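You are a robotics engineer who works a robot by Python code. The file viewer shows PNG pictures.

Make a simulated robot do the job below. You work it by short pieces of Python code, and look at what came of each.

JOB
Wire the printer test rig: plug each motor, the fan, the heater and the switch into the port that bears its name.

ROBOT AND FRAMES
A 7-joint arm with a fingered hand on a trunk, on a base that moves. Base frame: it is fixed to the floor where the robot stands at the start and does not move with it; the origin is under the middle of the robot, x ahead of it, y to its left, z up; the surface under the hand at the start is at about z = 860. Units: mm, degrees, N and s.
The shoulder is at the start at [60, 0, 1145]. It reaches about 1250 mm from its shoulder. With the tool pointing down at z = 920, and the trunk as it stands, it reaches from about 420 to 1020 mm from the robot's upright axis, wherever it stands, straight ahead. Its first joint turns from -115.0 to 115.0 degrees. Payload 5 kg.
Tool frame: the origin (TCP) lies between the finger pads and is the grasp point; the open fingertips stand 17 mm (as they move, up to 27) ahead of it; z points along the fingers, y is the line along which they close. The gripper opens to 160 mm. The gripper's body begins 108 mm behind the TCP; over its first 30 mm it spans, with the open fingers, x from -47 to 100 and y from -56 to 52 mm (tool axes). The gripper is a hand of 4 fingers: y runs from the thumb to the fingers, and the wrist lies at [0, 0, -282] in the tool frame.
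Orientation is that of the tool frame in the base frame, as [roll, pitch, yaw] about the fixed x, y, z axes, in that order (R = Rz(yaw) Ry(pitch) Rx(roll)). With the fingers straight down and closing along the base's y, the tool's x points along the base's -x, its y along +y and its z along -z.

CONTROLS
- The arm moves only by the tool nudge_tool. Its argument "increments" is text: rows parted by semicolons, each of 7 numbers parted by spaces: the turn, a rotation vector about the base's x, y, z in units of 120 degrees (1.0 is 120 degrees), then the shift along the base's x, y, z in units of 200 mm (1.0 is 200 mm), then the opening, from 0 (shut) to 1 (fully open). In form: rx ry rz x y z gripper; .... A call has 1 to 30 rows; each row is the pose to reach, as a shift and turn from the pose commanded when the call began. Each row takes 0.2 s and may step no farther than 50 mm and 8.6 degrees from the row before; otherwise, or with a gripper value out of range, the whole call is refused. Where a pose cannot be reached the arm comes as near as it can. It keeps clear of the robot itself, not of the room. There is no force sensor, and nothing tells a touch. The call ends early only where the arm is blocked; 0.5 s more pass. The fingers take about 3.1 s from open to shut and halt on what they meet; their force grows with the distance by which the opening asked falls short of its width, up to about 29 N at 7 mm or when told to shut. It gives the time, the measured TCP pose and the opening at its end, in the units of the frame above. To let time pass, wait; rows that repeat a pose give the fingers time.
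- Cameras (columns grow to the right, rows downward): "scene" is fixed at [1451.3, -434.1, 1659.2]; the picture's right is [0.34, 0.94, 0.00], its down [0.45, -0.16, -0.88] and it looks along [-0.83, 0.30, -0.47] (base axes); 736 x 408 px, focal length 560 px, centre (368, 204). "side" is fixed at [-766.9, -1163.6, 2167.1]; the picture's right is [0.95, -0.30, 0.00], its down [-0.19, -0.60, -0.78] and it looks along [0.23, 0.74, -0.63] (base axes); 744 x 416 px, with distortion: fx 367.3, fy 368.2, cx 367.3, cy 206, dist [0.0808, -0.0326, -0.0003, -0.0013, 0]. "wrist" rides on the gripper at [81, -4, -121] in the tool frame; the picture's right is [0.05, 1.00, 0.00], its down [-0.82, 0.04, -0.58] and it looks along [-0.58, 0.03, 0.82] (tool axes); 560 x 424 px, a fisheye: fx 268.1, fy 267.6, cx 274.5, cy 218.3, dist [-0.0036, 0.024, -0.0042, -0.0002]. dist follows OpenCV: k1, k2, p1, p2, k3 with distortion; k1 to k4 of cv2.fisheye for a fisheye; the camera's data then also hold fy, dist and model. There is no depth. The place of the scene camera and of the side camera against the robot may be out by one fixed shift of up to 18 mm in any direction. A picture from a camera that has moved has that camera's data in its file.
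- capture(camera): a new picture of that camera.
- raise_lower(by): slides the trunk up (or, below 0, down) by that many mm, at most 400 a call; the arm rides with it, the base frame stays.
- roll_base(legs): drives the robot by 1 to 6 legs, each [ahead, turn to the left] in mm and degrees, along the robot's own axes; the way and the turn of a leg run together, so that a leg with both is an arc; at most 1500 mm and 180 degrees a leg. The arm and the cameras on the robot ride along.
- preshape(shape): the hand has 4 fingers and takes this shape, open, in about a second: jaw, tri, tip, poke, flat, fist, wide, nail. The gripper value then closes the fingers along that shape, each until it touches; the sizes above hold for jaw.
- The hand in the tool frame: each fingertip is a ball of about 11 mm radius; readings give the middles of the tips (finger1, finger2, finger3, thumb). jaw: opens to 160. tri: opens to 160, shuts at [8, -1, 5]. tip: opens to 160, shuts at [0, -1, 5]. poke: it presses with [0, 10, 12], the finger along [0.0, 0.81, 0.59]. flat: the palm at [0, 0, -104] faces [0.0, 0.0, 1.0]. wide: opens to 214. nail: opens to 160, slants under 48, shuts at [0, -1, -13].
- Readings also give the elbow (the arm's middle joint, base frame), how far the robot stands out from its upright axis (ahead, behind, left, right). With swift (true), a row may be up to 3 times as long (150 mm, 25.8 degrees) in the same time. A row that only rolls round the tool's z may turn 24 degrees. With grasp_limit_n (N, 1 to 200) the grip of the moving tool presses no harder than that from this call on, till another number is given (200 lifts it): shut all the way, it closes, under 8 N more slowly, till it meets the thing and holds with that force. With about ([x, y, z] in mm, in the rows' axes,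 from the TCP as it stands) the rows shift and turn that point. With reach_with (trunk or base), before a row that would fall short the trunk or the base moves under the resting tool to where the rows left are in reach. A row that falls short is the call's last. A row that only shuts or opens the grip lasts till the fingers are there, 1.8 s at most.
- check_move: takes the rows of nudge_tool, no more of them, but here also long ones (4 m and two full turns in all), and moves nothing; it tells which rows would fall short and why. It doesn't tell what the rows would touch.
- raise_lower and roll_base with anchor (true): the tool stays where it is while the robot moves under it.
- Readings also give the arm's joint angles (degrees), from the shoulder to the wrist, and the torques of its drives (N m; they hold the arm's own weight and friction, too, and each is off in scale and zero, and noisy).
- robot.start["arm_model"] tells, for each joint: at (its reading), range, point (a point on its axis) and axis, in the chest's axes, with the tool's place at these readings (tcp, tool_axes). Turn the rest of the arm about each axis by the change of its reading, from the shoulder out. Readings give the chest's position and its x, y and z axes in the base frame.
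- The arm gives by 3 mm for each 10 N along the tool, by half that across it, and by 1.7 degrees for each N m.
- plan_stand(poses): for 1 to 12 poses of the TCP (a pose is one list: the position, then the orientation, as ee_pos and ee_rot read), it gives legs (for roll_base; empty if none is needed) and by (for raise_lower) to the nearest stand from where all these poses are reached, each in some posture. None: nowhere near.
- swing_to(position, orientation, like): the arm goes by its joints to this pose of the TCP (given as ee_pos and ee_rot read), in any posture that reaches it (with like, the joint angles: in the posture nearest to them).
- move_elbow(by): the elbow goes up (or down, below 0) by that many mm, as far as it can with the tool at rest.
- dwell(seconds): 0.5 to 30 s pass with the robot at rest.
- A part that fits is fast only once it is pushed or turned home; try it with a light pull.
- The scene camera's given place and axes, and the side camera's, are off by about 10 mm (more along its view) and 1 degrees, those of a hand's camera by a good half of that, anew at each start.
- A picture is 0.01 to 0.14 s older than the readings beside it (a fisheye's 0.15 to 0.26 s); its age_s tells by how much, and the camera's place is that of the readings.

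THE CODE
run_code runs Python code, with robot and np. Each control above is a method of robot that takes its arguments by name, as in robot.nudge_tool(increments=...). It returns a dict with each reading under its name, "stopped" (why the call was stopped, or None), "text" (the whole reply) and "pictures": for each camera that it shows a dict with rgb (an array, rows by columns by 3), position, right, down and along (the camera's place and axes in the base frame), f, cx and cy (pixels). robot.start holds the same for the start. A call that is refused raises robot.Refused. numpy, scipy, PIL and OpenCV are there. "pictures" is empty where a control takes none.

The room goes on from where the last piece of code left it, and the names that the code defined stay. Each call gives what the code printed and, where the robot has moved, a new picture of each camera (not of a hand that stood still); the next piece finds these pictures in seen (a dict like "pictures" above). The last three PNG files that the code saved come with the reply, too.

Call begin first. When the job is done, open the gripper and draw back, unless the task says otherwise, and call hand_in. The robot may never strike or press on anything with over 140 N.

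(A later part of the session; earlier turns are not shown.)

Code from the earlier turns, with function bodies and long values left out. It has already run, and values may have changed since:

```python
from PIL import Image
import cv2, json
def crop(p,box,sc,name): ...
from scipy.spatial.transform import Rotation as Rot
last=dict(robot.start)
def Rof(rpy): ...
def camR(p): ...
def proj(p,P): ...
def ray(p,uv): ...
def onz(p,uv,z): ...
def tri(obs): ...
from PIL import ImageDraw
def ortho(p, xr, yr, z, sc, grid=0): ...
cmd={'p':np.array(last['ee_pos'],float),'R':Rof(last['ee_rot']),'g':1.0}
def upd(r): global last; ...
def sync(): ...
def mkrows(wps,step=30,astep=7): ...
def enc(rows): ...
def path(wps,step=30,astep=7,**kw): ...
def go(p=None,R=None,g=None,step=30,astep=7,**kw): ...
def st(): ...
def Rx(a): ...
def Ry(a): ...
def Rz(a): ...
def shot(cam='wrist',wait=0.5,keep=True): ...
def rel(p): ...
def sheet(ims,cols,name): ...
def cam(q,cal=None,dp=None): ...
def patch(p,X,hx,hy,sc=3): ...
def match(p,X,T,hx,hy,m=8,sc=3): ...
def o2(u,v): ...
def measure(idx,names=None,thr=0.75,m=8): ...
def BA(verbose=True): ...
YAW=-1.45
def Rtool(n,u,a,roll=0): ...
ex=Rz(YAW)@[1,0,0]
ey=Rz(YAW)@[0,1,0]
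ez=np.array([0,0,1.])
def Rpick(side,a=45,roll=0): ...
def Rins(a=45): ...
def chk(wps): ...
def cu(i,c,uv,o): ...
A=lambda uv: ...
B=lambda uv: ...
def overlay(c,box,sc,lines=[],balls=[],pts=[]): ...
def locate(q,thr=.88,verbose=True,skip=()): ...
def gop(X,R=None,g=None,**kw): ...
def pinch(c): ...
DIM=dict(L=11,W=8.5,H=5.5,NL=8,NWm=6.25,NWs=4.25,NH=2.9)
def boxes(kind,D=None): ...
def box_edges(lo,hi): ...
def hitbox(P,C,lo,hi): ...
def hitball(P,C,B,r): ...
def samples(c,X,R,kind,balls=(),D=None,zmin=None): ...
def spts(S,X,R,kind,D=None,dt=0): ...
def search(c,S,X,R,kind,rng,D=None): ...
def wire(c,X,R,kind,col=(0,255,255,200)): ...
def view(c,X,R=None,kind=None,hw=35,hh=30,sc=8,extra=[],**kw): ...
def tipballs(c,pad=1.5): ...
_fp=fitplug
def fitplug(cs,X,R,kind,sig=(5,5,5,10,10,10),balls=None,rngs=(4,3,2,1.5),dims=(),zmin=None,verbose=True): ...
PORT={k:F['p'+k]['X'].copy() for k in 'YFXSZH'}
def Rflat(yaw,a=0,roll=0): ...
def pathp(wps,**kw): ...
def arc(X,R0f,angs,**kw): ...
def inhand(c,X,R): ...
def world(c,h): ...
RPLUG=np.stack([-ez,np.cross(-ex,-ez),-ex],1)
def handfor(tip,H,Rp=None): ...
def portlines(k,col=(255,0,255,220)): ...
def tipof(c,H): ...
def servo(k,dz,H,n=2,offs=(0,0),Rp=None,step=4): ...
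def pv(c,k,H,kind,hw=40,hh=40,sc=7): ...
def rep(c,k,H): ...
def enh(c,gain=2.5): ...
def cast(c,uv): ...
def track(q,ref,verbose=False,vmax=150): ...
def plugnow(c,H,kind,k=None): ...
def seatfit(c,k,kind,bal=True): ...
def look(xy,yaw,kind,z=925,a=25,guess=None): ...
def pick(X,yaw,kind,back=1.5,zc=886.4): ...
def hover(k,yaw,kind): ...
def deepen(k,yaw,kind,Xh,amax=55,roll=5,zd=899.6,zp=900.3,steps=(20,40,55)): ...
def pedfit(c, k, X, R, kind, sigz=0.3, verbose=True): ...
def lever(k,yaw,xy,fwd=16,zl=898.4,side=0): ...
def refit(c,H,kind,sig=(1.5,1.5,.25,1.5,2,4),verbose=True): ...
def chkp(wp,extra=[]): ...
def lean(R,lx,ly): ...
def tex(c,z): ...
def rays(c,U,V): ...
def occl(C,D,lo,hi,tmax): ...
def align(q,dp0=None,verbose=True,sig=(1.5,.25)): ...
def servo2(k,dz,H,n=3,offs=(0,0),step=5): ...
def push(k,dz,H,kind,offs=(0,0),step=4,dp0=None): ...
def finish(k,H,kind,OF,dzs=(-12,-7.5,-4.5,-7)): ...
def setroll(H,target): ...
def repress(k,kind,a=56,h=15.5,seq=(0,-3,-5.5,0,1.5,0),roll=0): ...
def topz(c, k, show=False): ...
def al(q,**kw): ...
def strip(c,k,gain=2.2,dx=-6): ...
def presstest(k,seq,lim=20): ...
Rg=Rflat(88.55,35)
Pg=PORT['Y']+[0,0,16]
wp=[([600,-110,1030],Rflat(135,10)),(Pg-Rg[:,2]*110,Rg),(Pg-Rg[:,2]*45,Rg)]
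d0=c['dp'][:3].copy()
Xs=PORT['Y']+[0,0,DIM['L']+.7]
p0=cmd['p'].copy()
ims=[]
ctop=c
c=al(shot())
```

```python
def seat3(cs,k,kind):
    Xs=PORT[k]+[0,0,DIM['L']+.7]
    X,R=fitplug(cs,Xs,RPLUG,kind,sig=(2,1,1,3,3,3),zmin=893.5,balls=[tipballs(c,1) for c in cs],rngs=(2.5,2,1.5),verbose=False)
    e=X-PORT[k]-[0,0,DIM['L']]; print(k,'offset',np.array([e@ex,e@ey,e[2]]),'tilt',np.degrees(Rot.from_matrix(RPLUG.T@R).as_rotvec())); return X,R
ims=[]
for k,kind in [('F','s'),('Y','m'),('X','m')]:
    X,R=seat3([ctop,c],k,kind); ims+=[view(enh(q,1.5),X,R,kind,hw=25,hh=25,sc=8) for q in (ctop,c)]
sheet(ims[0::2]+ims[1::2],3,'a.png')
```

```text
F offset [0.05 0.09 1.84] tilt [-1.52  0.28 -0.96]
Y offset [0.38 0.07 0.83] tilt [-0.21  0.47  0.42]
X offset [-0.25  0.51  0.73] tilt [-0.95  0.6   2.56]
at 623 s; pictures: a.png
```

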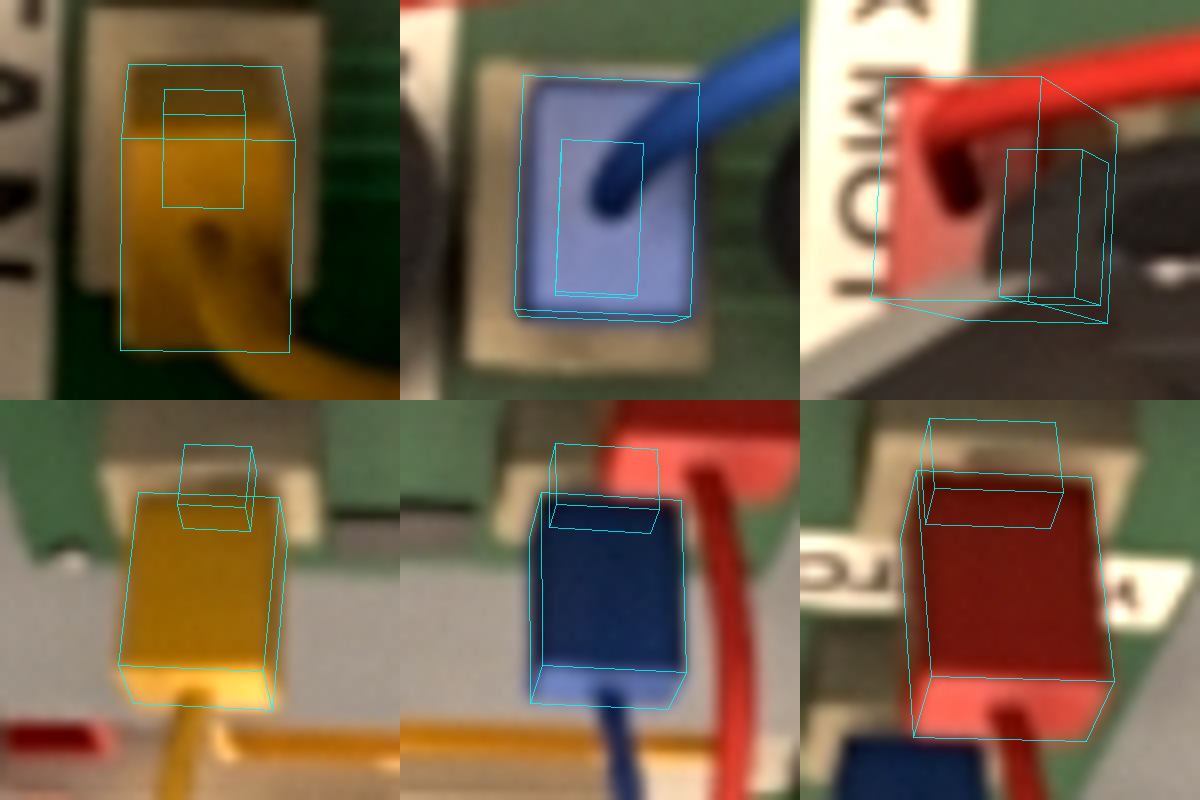

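```python
Rg=Rflat(268.55,-30); Pg=PORT['F']+[0,0,16.5]
wp=[([545,-120,1000],Rins(70)),([590,-170,1020],Rflat(225,-15)),(Pg-Rg[:,2]*110+[0,-15,0],Rg),(Pg-Rg[:,2]*45+[0,-15,0],Rg)]
if chkp(wp+[(Pg,Rg)]):
    go(g=.14); pathp(wp,step=12); c=al(shot()); st()
    Xs=PORT['F']+[0,0,DIM['L']+.7]
    view(enh(c,1.5),Xs,RPLUG,'s',hw=130,hh=100,sc=5).save('a.png')
```

```text
every row is in reach
t 631.1 pos [607.9, -171.0, 952.4] rot [-180.0, 30.0, -91.5] err [ 0.39 -0.06 -0.53] [-0.   -0.   -0.05] gap 22.5 q [73.2, 88.3, 58.8, 101.6, -60.0, 48.4, -170.4]
at 631 s; pictures: scene, wrist, side, a.png
```

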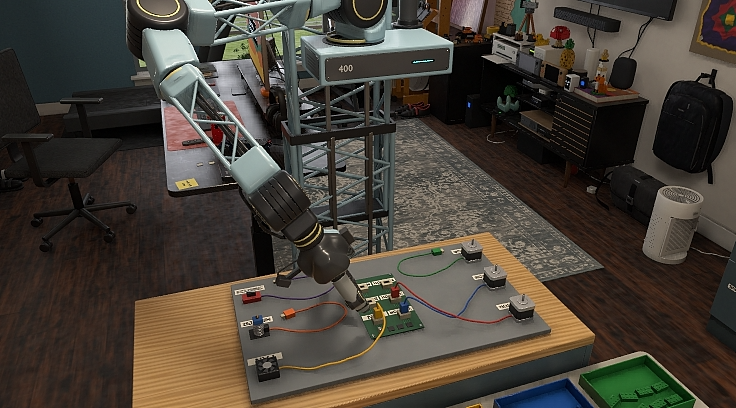

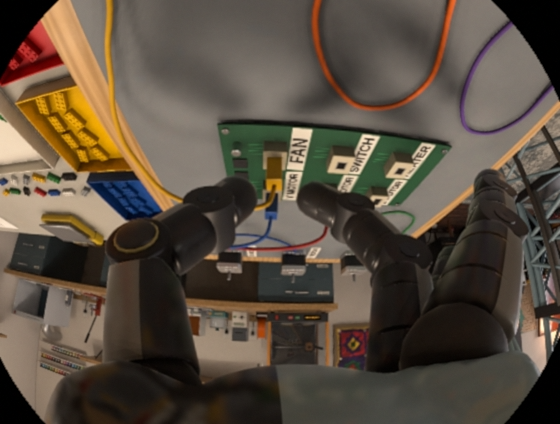

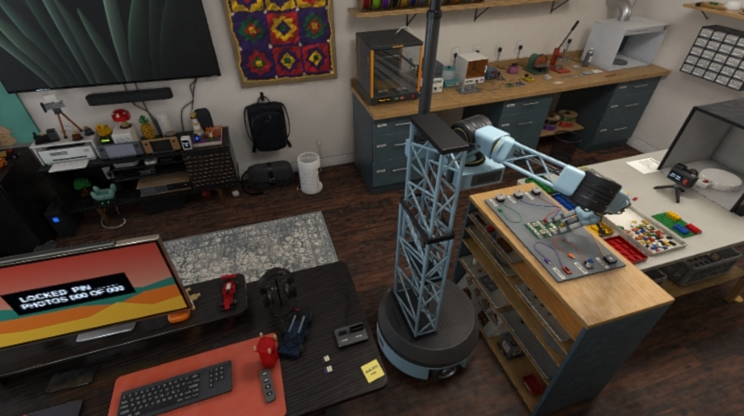

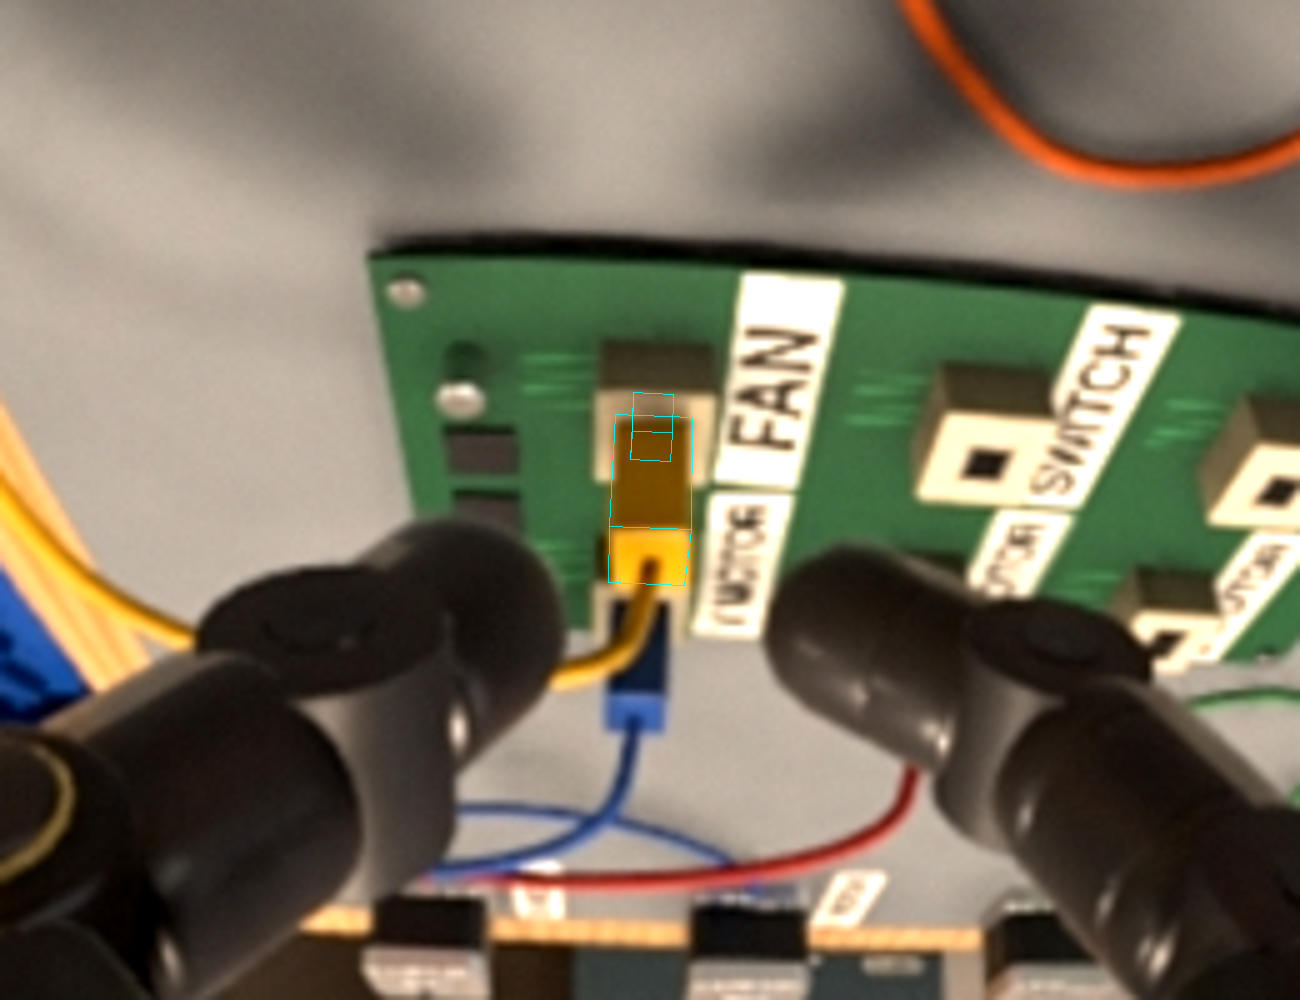

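```python
def strip2(c,k,gain=1.8):
    xs=np.arange(15,-15,-.08); zs=np.arange(28,-8,-.08); Pp=PORT[k]-ey*8+xs[None,:,None]*ex+zs[:,None,None]*ez
    uv=proj(c,Pp).astype(np.float32); im=Image.fromarray(cv2.remap(enh(c,gain)['rgb'],uv[...,0],uv[...,1],cv2.INTER_CUBIC)); d=ImageDraw.Draw(im,'RGBA')
    for z in (0,2,21,23): d.line([(0,(28-z)/.08),(im.width,(28-z)/.08)],fill=(0,255,255,120)); d.text((2,(28-z)/.08-10),str(z),fill=(255,255,0))
    return im
pathp([(Pg+[0,-28,8],Rg),(Pg,Rg)],step=5); c=al(shot()); d0=c['dp'][:3].copy(); print(pinch(c),d0); st()
go(cmd['p']+(Pg-pinch(c))*[1,1,0]); c=al(shot()); d0=c['dp'][:3].copy(); print(pinch(c),last['joint torques'][1:4]); ims=[strip2(c,'F')]
go(g=.02,grasp_limit_n=25); p0=cmd['p'].copy()
for dz in [0,-4,-7,-9,-2.5,0.5,-7,-2]:
    go(p0+[0,0,dz],step=1.5); c=al(shot()); print(dz,'defl',c['dp'][:3]-d0,'meas',c['tp']-c['cp'],'pinch z',pinch(c)[2],c['gap'],last['joint torques'][1:4])
    if dz in (0,-4,-7,-9,.5): ims.append(strip2(c,'F'))
go(g=.14); c=al(shot(wait=1)); ims.append(strip2(c,'F'))
sheet(ims,4,'a.png')
```

```text
[ 608.84 -131.72  908.83] [-0.82 -0.91 -0.56]
t 634.6 pos [607.4, -134.9, 913.6] rot [-180.0, 30.0, -91.5] err [-0.68 -1.45 -0.36] [-0.   -0.   -0.05] gap 22.5 q [69.7, 90.4, 55.7, 101.6, -62.5, 43.8, -167.6]
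[ 609.87 -130.7   908.36] [-37.97, 16.28, 2.96]
0 defl [-0.06  0.11 -0.14] meas [ 0.02 -0.94 -1.36] pinch z 908.230291143316 6.7 [-38.55, 17.39, 2.29]
-4 defl [0.55 0.03 3.43] meas [ 1.02 -0.64  2.74] pinch z 907.7866067812973 7.1 [-36.33, 12.67, 2.05]
-7 defl [ 0.43 -0.15  5.52] meas [ 0.52 -0.84  5.24] pinch z 906.8846284083328 7.1 [-35.7, 9.96, 0.44]
-9 defl [ 0.36 -0.13  7.24] meas [ 0.42 -0.74  7.04] pinch z 906.6051176020613 7.2 [-33.2, 7.47, 0.92]
-2.5 defl [ 0.3  -0.29  1.82] meas [ 0.42 -0.84  1.24] pinch z 907.6825491117221 6.8 [-35.95, 15.26, 2.47]
0.5 defl [ 0.51  1.01 -1.01] meas [ 1.02  0.26 -2.56] pinch z 907.8425567799485 6.6 [-40.13, 20.17, 2.99]
-7 defl [ 0.88 -0.29  5.78] meas [ 0.92 -0.94  5.94] pinch z 907.1474785595544 7.5 [-36.5, 13.89, 1.43]
-2 defl [0.95 0.06 1.19] meas [ 1.52 -0.24  0.64] pinch z 907.5316917605148 7.4 [-37.1, 14.66, 5.18]
at 651 s; pictures: scene, wrist, side, a.png
```

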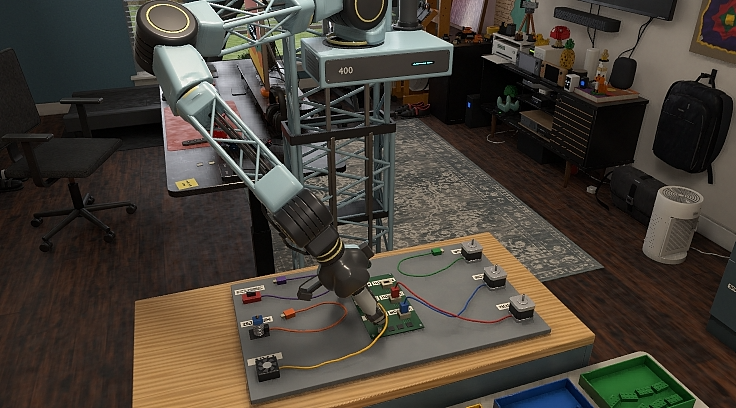

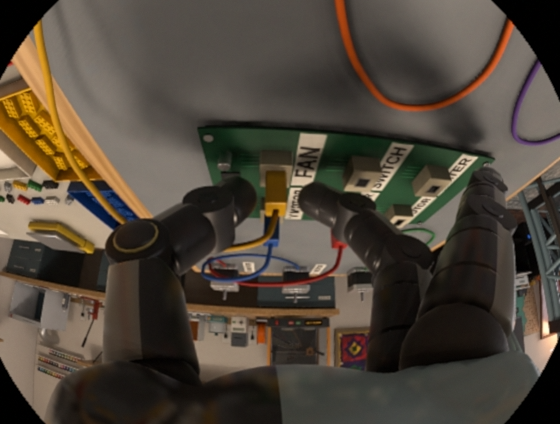

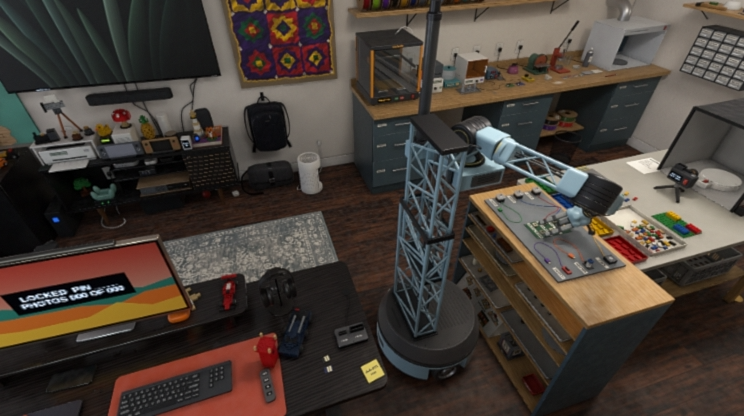

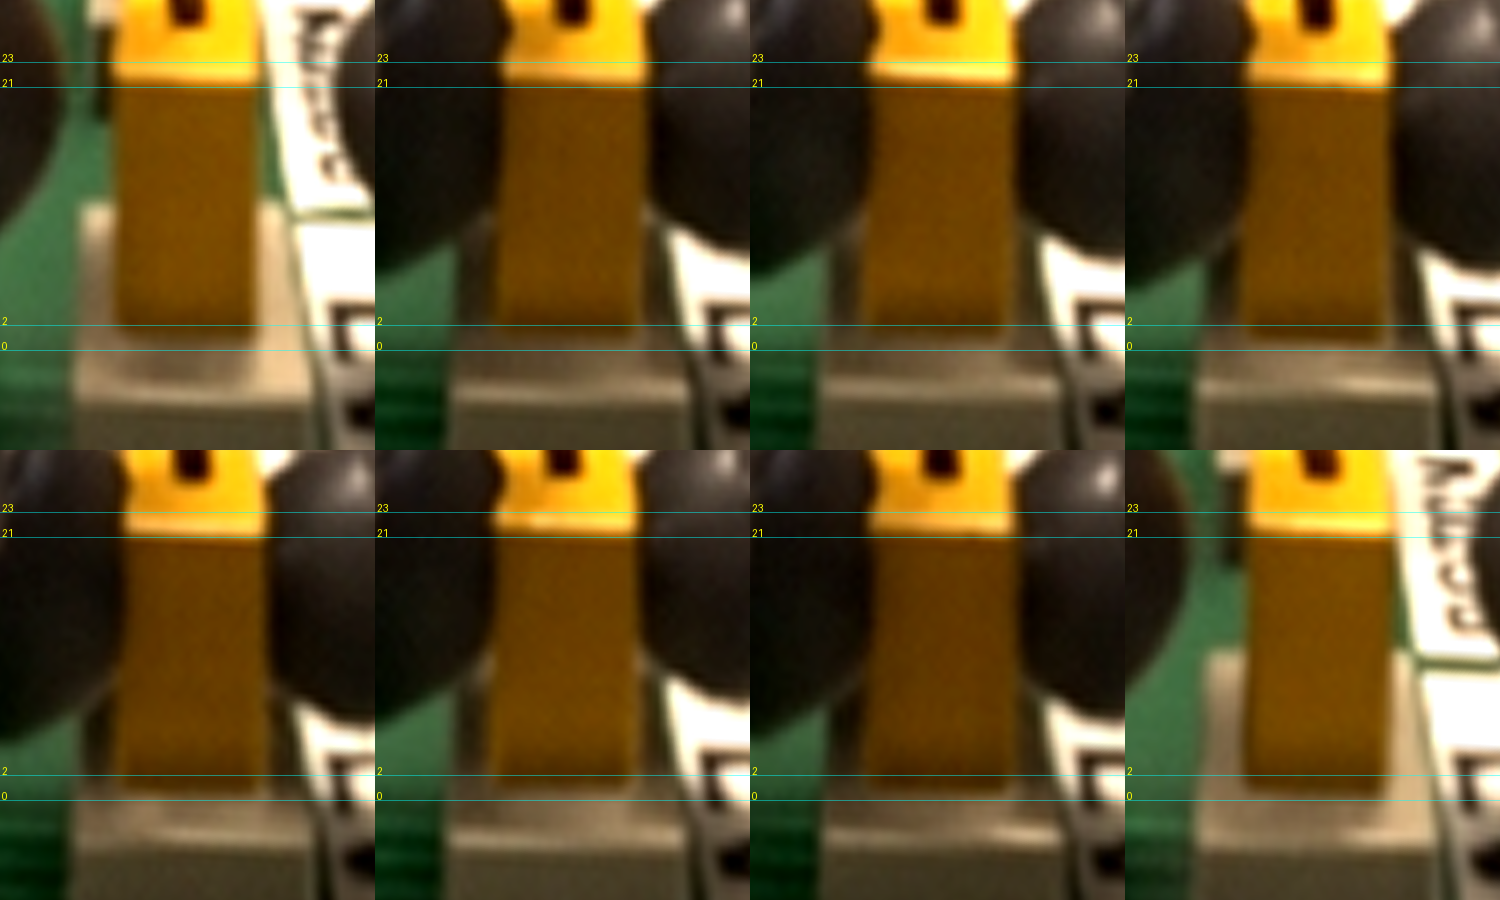

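```python
pathp([(Pg+[0,-28,8],Rg),(Pg-Rg[:,2]*45+[0,-20,0],Rg),(Pg-Rg[:,2]*110+[0,-20,0],Rg)],step=8)
wp=[([560,-200,1030],Rflat(225,-10)),([520,-200,1030],Rflat(200,0)),([480,-240,1020],Rflat(240,15)),([400,-292,965],Rflat(269,25))]
if chkp(wp+[([400,-292,925],Rflat(269,25)),([400,-292,925],Rflat(269,0)),([400,-292,887],Rflat(269,0))]):
    for w in wp: pathp([w],step=20); st()
    c,Xp,yw=look([400,-292],269,'s')
```

```text
every row is in reach
t 658.0 pos [558.9, -199.7, 1035.0] rot [-179.7, 10.0, -135.0] err [ 0.61 -0.11 -0.22] [-0.21 -0.21 -0.05] gap 23.6 q [66.9, 61.4, 47.5, 123.0, -82.4, 30.8, -94.0]
t 659.4 pos [520.0, -199.8, 1034.8] rot [-179.9, -0.1, -160.0] err [ 0.51 -1.21 -0.5 ] [-0.13  0.06  0.  ] gap 23.6 q [60.2, 57.0, 42.7, 125.7, -81.9, 35.2, -63.6]
t 661.3 pos [480.1, -239.6, 1025.1] rot [-179.9, -14.8, -119.8] err [ 0.71 -1.54 -0.02] [ 0.13 -0.18  0.23] gap 23.6 q [55.4, 57.2, 38.7, 126.7, -88.3, 46.5, -95.3]
t 663.0 pos [398.4, -290.6, 969.5] rot [-179.9, -24.9, -90.7] err [-0.14 -0.87 -0.3 ] [ 0.1  -0.09  0.34] gap 23.6 q [54.1, 62.1, 26.3, 136.3, -125.2, 52.5, -92.5]
loc ['s2', 's4', 'lF', 'mH', 'mF', 'mS'] dp [-0.03  0.26 -0.3   0.07  0.    0.19] meas [0.46 0.03 0.5 ] rms 0.08333669696677123
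fit [ 398.99 -292.4   881.  ] d [ 0.41 -1.01  0.    0.04 -0.02  0.94] sd [0.19 0.16 0.1  0.3  0.3  0.89] med 0.2139297509712722 91
yaw -90.06467331376317
at 665 s; pictures: scene, wrist, side, a.png
```

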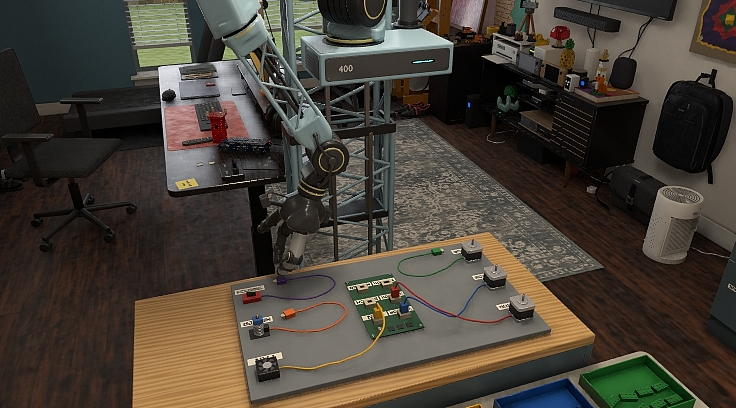

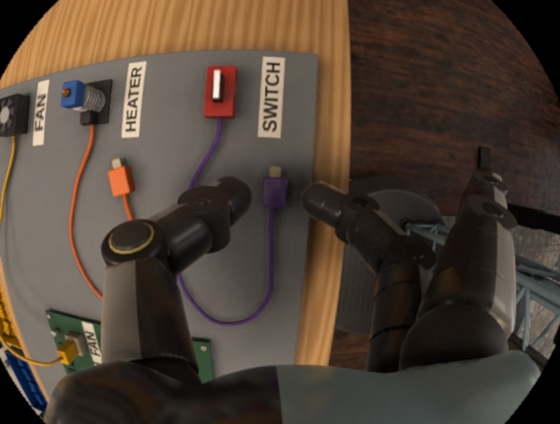

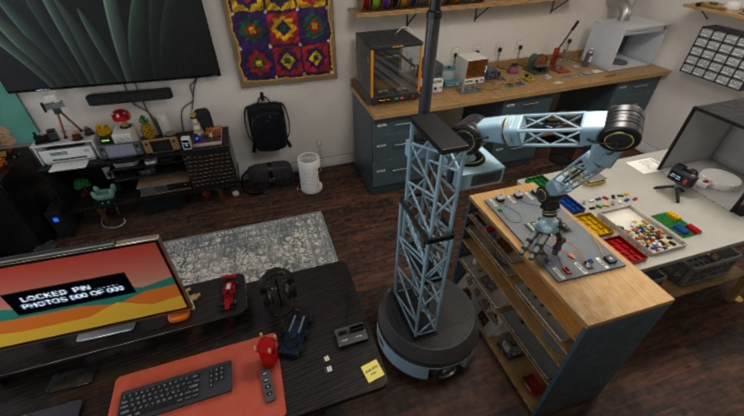

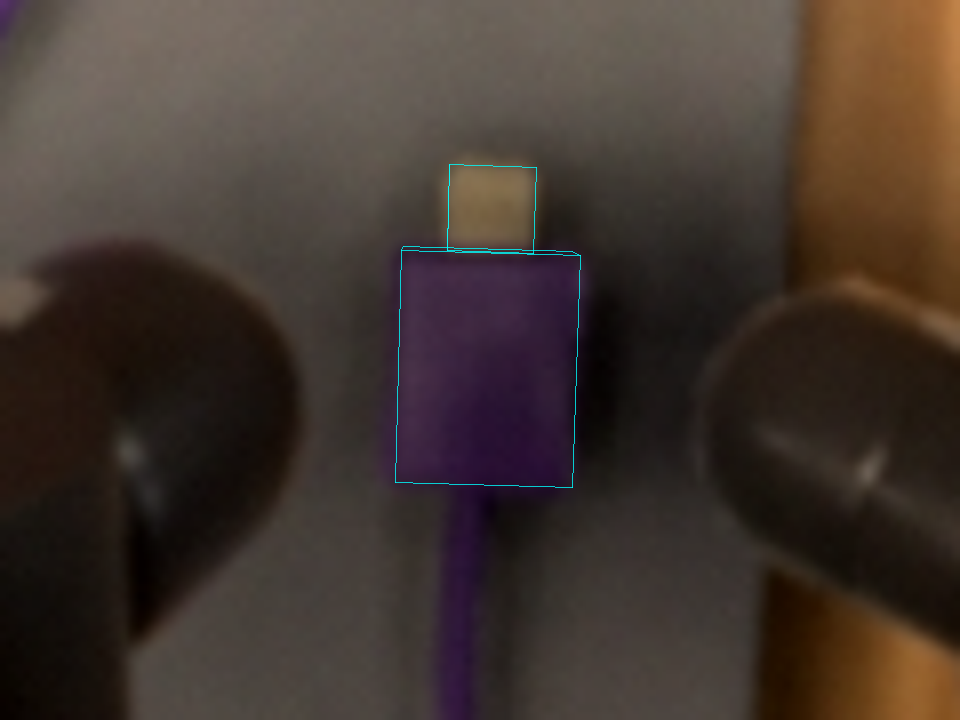

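```python
gop([430,-280,1080],Rflat(269,10),step=20); go([480,-240,1120],Rflat(269,0),step=20); st()
rpy=Rot.from_matrix(cmd['R']).as_euler('xyz',degrees=True)
try:
    r=upd(robot.swing_to(position=cmd['p'].tolist(),orientation=rpy.tolist(),like=[-15,55,-40,125,-80,-35,-95])); st(); print(last['elbow'])
except robot.Refused as e: print(e)
```

```text
t 668.7 pos [481.1, -239.6, 1120.3] rot [179.9, 0.1, -91.1] err [1.1 0.4 0.3] [ 0.1  0.1 -0.1] gap 29.1 q [66.1, 43.5, 42.6, 129.8, -63.1, 31.5, -151.9]
t 675.7 pos [480.8, -240.4, 1120.7] rot [179.9, -0.2, -91.1] err [ 0.8 -0.4  0.7] [-0.2  0.1 -0.1] gap 29.1 q [-15.7, 50.6, -54.1, 130.0, -107.5, -40.8, -91.8]
[455.1, 74.1, 1739.6]
at 676 s; pictures: scene, wrist, side
```

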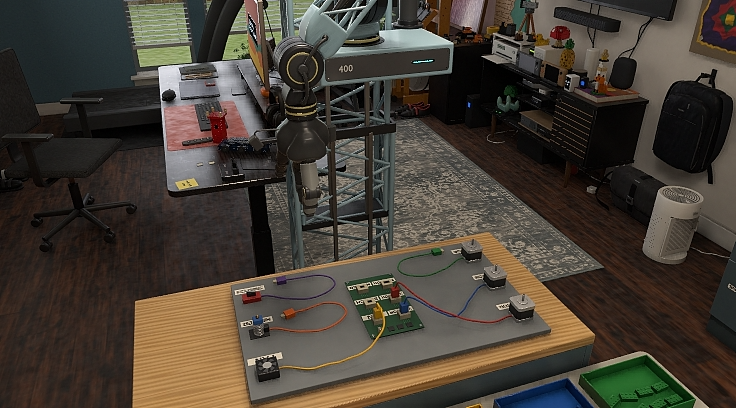

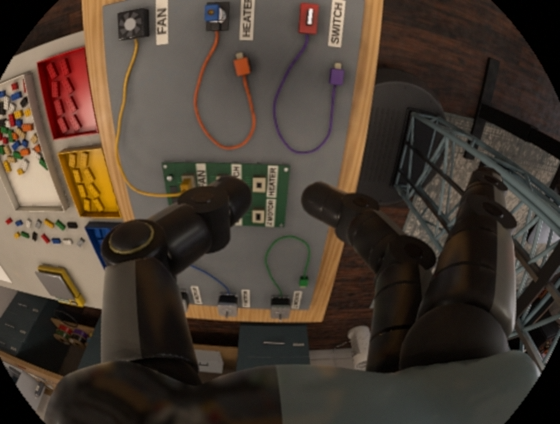

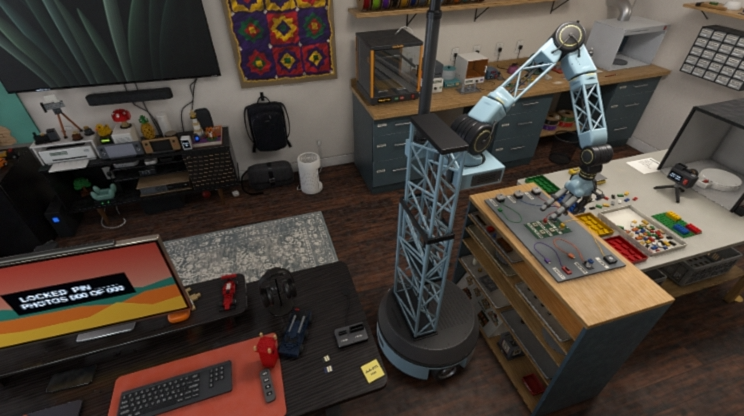

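```python
PH=PORT['H']+ex*7.5+ey*10; YH=45+YAW; print(PH)
carry=[([405,-240,938],Rflat(230)),([420,-190,938],Rflat(180)),([435,-140,938],Rflat(130)),([450,-105,938],Rflat(85)),([470,-125,935],Rflat(55)),([PH[0],PH[1],925],Rflat(YH))]
seq=[([400,-292,930],Rflat(269.5)),([400,-292,887],Rflat(269.5))]+carry+[([PH[0],PH[1],900],Rflat(YH)),([PH[0],PH[1],899],Rflat(YH,57,7)),([510,-135,945],Rflat(YH,40)),([520,-150,950],Rflat(100,0)),([540,-145,945],Rflat(150,-20)),([555,-129,935],Rins(52)),([555,-129,900],Rins(52))]
ok=chkp(seq)
def pick(X,yaw,kind,back=2.3,zc=886.4,g=.155):
    R=Rflat(yaw,0); T=np.array(X)-back*R[:,0]-0.3*R[:,1]
    gop([T[0],T[1],925],R,g,step=15,grasp_limit_n=200); gop([T[0],T[1],901],step=8); c=locate(shot())
    e=(np.array([T[0],T[1],901])-pinch(c)); e[2]=np.clip(e[2],-.7,.7)
    gop(np.array([T[0],T[1],890])+e,step=4); gop(np.array([T[0],T[1],zc])+e,step=2); c=locate(shot(),verbose=False); print('down',pinch(c),c['tp']-c['cp'],last['joint torques'])
    ims=[view(enh(c,2),X,Rz(yaw),kind)]
    go(g=.04,grasp_limit_n=5); c=locate(shot(wait=1),verbose=False); print(c['gap'],c['tips'],pinch(c)); ims.append(view(enh(c,2),X,Rz(yaw),kind))
    go(cmd['p']+[0,0,8],step=4); go(cmd['p']+[0,0,10],step=5); c=locate(shot(wait=2),verbose=False); print(c['gap'],c['tips']); ims.append(view(enh(c,2),X+[0,0,17],Rz(yaw),kind))
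    sheet(ims,3,'a.png'); return c
if ok: c=pick(Xp,269.6,'s'); st()
```

```text
[ 507.43 -118.24  892.87]
would fall short: row 6, 7, 10, 11, 12, 15 (row 6: joint 5, 7 at its end (1 is at the shoulder); short by 2.0 mm and 35.0 degrees; another posture of the arm reaches the last pose; with reach_with the robot looks for a place from which the rows are in reach)
at 676 s; pictures: scene, wrist, side
```

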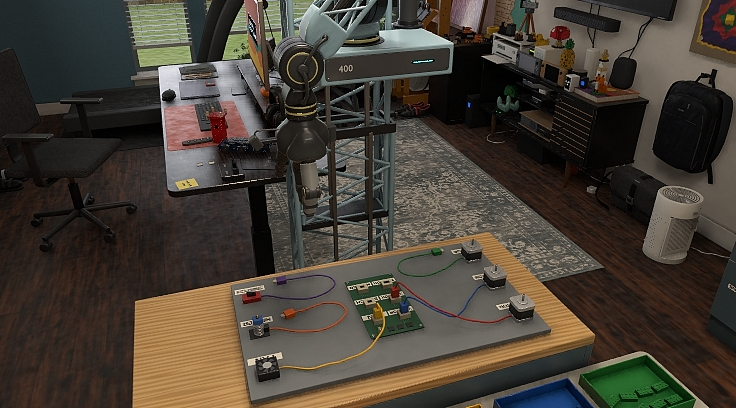

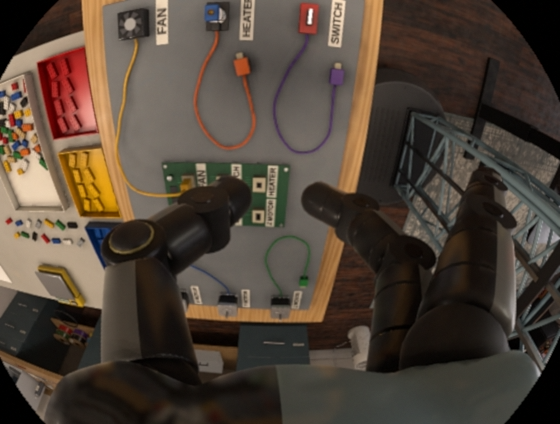

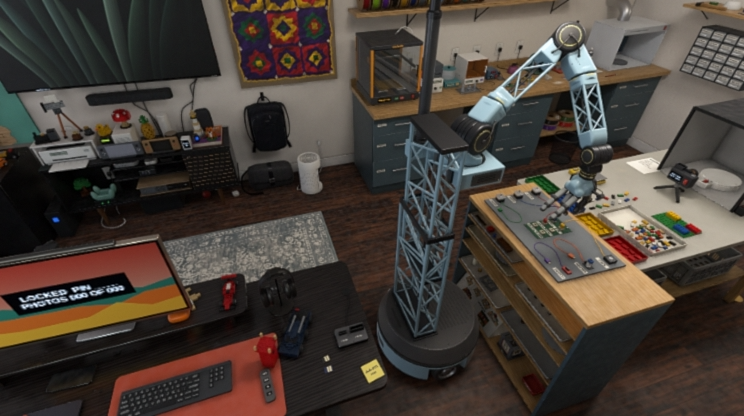

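```python
import inspect
from PIL import Image
q1=robot.capture(camera='scene')['pictures']['scene']; q2=robot.capture(camera='wrist')['pictures']['wrist']
Image.fromarray(q1['rgb']).resize((1472,816),Image.LANCZOS).save('a.png')
Image.fromarray(q2['rgb']).resize((1120,848),Image.LANCZOS).save('b.png')
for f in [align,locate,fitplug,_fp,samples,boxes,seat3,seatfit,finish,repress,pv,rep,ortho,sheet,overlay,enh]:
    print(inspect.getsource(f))
```

```text
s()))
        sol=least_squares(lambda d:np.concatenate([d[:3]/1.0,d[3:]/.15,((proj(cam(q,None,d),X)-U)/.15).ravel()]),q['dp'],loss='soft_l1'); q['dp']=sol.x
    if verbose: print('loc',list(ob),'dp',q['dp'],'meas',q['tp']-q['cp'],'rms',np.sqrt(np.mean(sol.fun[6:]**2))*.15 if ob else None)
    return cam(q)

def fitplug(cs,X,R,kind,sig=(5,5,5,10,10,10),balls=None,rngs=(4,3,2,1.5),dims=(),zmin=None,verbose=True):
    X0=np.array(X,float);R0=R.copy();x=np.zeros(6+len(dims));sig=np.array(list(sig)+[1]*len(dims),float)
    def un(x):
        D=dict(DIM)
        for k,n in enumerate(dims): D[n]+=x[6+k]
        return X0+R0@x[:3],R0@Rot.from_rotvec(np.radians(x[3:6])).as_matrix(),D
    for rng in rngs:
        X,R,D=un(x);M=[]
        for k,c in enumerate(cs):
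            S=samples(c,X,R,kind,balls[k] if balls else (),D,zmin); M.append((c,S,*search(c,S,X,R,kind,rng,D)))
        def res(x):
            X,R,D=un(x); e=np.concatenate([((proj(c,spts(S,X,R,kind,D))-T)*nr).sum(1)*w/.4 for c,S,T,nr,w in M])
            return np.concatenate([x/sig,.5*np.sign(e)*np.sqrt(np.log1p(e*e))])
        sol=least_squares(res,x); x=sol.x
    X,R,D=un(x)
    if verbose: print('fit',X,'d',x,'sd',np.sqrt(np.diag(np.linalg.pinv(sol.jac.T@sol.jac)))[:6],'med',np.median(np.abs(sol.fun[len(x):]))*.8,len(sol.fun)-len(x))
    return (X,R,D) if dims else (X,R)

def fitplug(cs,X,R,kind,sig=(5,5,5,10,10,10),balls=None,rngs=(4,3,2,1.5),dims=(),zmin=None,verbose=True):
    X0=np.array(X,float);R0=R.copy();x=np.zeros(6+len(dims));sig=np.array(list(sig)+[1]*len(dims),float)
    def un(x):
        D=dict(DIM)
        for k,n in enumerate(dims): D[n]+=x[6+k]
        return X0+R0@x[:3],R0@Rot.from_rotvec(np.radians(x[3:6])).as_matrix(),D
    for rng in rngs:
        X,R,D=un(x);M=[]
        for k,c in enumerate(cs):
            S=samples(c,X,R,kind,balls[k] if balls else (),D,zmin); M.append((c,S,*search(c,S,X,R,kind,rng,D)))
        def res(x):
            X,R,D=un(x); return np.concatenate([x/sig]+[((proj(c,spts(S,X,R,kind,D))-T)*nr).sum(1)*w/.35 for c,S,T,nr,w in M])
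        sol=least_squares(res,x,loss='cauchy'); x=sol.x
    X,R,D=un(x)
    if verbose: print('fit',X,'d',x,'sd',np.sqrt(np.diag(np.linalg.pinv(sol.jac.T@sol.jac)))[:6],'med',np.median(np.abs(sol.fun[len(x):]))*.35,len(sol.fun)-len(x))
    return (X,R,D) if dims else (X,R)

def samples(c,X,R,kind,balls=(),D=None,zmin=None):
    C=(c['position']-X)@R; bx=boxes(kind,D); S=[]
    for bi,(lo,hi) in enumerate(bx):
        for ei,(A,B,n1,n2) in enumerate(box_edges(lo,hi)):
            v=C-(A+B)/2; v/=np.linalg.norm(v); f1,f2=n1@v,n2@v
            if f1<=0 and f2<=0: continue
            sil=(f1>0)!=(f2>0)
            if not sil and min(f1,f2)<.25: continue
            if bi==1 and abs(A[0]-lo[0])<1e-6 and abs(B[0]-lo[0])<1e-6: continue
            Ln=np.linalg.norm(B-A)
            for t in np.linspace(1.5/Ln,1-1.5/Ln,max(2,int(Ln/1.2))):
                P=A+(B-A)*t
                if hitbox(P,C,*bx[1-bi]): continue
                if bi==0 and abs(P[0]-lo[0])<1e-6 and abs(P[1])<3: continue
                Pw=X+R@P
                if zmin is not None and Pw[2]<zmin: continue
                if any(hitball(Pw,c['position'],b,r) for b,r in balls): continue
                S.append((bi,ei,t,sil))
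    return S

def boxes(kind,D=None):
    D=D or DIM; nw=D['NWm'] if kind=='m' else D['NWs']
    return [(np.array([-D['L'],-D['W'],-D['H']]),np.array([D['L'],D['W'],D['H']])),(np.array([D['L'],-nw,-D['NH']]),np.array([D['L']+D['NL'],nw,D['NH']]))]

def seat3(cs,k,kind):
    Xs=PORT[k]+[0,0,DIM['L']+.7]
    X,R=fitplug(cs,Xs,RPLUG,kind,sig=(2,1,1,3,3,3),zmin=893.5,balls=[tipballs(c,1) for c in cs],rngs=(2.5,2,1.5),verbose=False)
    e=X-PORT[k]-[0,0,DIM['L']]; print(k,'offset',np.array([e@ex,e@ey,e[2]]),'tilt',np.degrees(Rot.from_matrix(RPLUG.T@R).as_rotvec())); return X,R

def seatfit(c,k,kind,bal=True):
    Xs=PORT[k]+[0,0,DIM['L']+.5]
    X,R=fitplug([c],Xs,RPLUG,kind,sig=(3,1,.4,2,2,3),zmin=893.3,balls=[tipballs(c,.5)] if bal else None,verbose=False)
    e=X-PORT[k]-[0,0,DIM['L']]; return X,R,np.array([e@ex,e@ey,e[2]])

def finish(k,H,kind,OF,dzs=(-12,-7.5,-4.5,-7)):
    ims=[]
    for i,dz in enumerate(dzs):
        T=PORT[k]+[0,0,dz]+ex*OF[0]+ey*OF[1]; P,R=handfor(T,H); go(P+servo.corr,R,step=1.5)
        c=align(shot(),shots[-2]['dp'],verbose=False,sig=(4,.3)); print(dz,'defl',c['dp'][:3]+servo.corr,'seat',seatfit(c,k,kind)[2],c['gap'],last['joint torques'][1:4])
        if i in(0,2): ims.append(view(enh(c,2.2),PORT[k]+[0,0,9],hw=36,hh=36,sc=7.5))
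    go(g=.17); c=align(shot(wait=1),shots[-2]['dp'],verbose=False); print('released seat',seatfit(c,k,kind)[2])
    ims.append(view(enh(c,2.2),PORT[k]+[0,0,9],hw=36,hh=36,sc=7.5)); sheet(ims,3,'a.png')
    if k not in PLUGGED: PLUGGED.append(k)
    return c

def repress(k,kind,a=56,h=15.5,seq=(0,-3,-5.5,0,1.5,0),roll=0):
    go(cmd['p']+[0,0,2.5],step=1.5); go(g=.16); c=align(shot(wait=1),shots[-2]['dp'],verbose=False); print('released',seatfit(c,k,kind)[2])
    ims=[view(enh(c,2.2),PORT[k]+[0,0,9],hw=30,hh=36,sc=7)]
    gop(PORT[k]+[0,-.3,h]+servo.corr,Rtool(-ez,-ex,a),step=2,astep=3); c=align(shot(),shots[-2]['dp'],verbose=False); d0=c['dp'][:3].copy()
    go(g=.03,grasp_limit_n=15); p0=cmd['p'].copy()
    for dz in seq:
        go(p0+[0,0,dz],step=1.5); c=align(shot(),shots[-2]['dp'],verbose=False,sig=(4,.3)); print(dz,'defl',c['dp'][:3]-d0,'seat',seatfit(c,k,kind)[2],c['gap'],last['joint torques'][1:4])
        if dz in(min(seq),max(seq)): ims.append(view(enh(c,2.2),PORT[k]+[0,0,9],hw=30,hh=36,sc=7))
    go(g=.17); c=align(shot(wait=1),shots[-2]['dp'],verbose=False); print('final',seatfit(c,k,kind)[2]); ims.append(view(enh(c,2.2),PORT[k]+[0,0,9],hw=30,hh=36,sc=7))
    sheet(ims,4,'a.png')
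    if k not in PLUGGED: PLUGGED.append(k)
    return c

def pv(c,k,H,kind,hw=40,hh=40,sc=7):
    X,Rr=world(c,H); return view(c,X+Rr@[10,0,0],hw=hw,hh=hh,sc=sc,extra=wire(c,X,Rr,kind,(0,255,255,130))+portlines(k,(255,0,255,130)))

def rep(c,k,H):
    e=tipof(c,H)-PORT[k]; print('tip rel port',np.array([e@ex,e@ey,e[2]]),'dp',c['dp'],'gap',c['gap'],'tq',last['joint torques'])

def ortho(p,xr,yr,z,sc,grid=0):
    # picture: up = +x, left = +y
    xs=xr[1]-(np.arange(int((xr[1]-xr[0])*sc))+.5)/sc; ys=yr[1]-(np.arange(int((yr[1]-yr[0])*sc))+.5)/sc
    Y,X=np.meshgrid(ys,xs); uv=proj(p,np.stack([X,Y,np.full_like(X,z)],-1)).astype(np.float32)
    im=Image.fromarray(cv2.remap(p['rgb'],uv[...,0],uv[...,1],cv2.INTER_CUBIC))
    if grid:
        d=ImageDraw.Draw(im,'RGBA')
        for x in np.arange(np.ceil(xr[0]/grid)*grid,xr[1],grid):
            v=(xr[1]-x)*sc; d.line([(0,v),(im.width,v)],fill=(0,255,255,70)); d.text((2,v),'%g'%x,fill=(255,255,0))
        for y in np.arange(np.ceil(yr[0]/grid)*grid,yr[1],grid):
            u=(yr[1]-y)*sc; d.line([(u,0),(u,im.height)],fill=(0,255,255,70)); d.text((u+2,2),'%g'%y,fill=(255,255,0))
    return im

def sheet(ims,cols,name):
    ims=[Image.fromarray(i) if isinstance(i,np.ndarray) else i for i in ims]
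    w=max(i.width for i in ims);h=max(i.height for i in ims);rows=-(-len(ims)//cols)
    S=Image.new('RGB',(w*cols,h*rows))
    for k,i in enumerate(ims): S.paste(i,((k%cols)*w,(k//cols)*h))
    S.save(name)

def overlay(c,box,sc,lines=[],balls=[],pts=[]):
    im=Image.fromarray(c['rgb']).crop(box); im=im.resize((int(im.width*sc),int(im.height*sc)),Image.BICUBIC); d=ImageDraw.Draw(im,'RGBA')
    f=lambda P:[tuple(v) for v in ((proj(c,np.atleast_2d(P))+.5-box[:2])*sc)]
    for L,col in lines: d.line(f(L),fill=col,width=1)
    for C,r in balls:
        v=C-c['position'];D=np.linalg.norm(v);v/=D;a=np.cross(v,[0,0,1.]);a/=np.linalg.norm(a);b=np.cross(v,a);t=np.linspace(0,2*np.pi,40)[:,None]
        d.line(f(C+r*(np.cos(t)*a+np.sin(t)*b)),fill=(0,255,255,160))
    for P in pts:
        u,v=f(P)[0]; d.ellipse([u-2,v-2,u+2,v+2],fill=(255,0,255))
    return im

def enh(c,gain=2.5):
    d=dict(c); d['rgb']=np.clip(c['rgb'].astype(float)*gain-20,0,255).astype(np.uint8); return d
at 676 s; pictures: a.png, b.png
```

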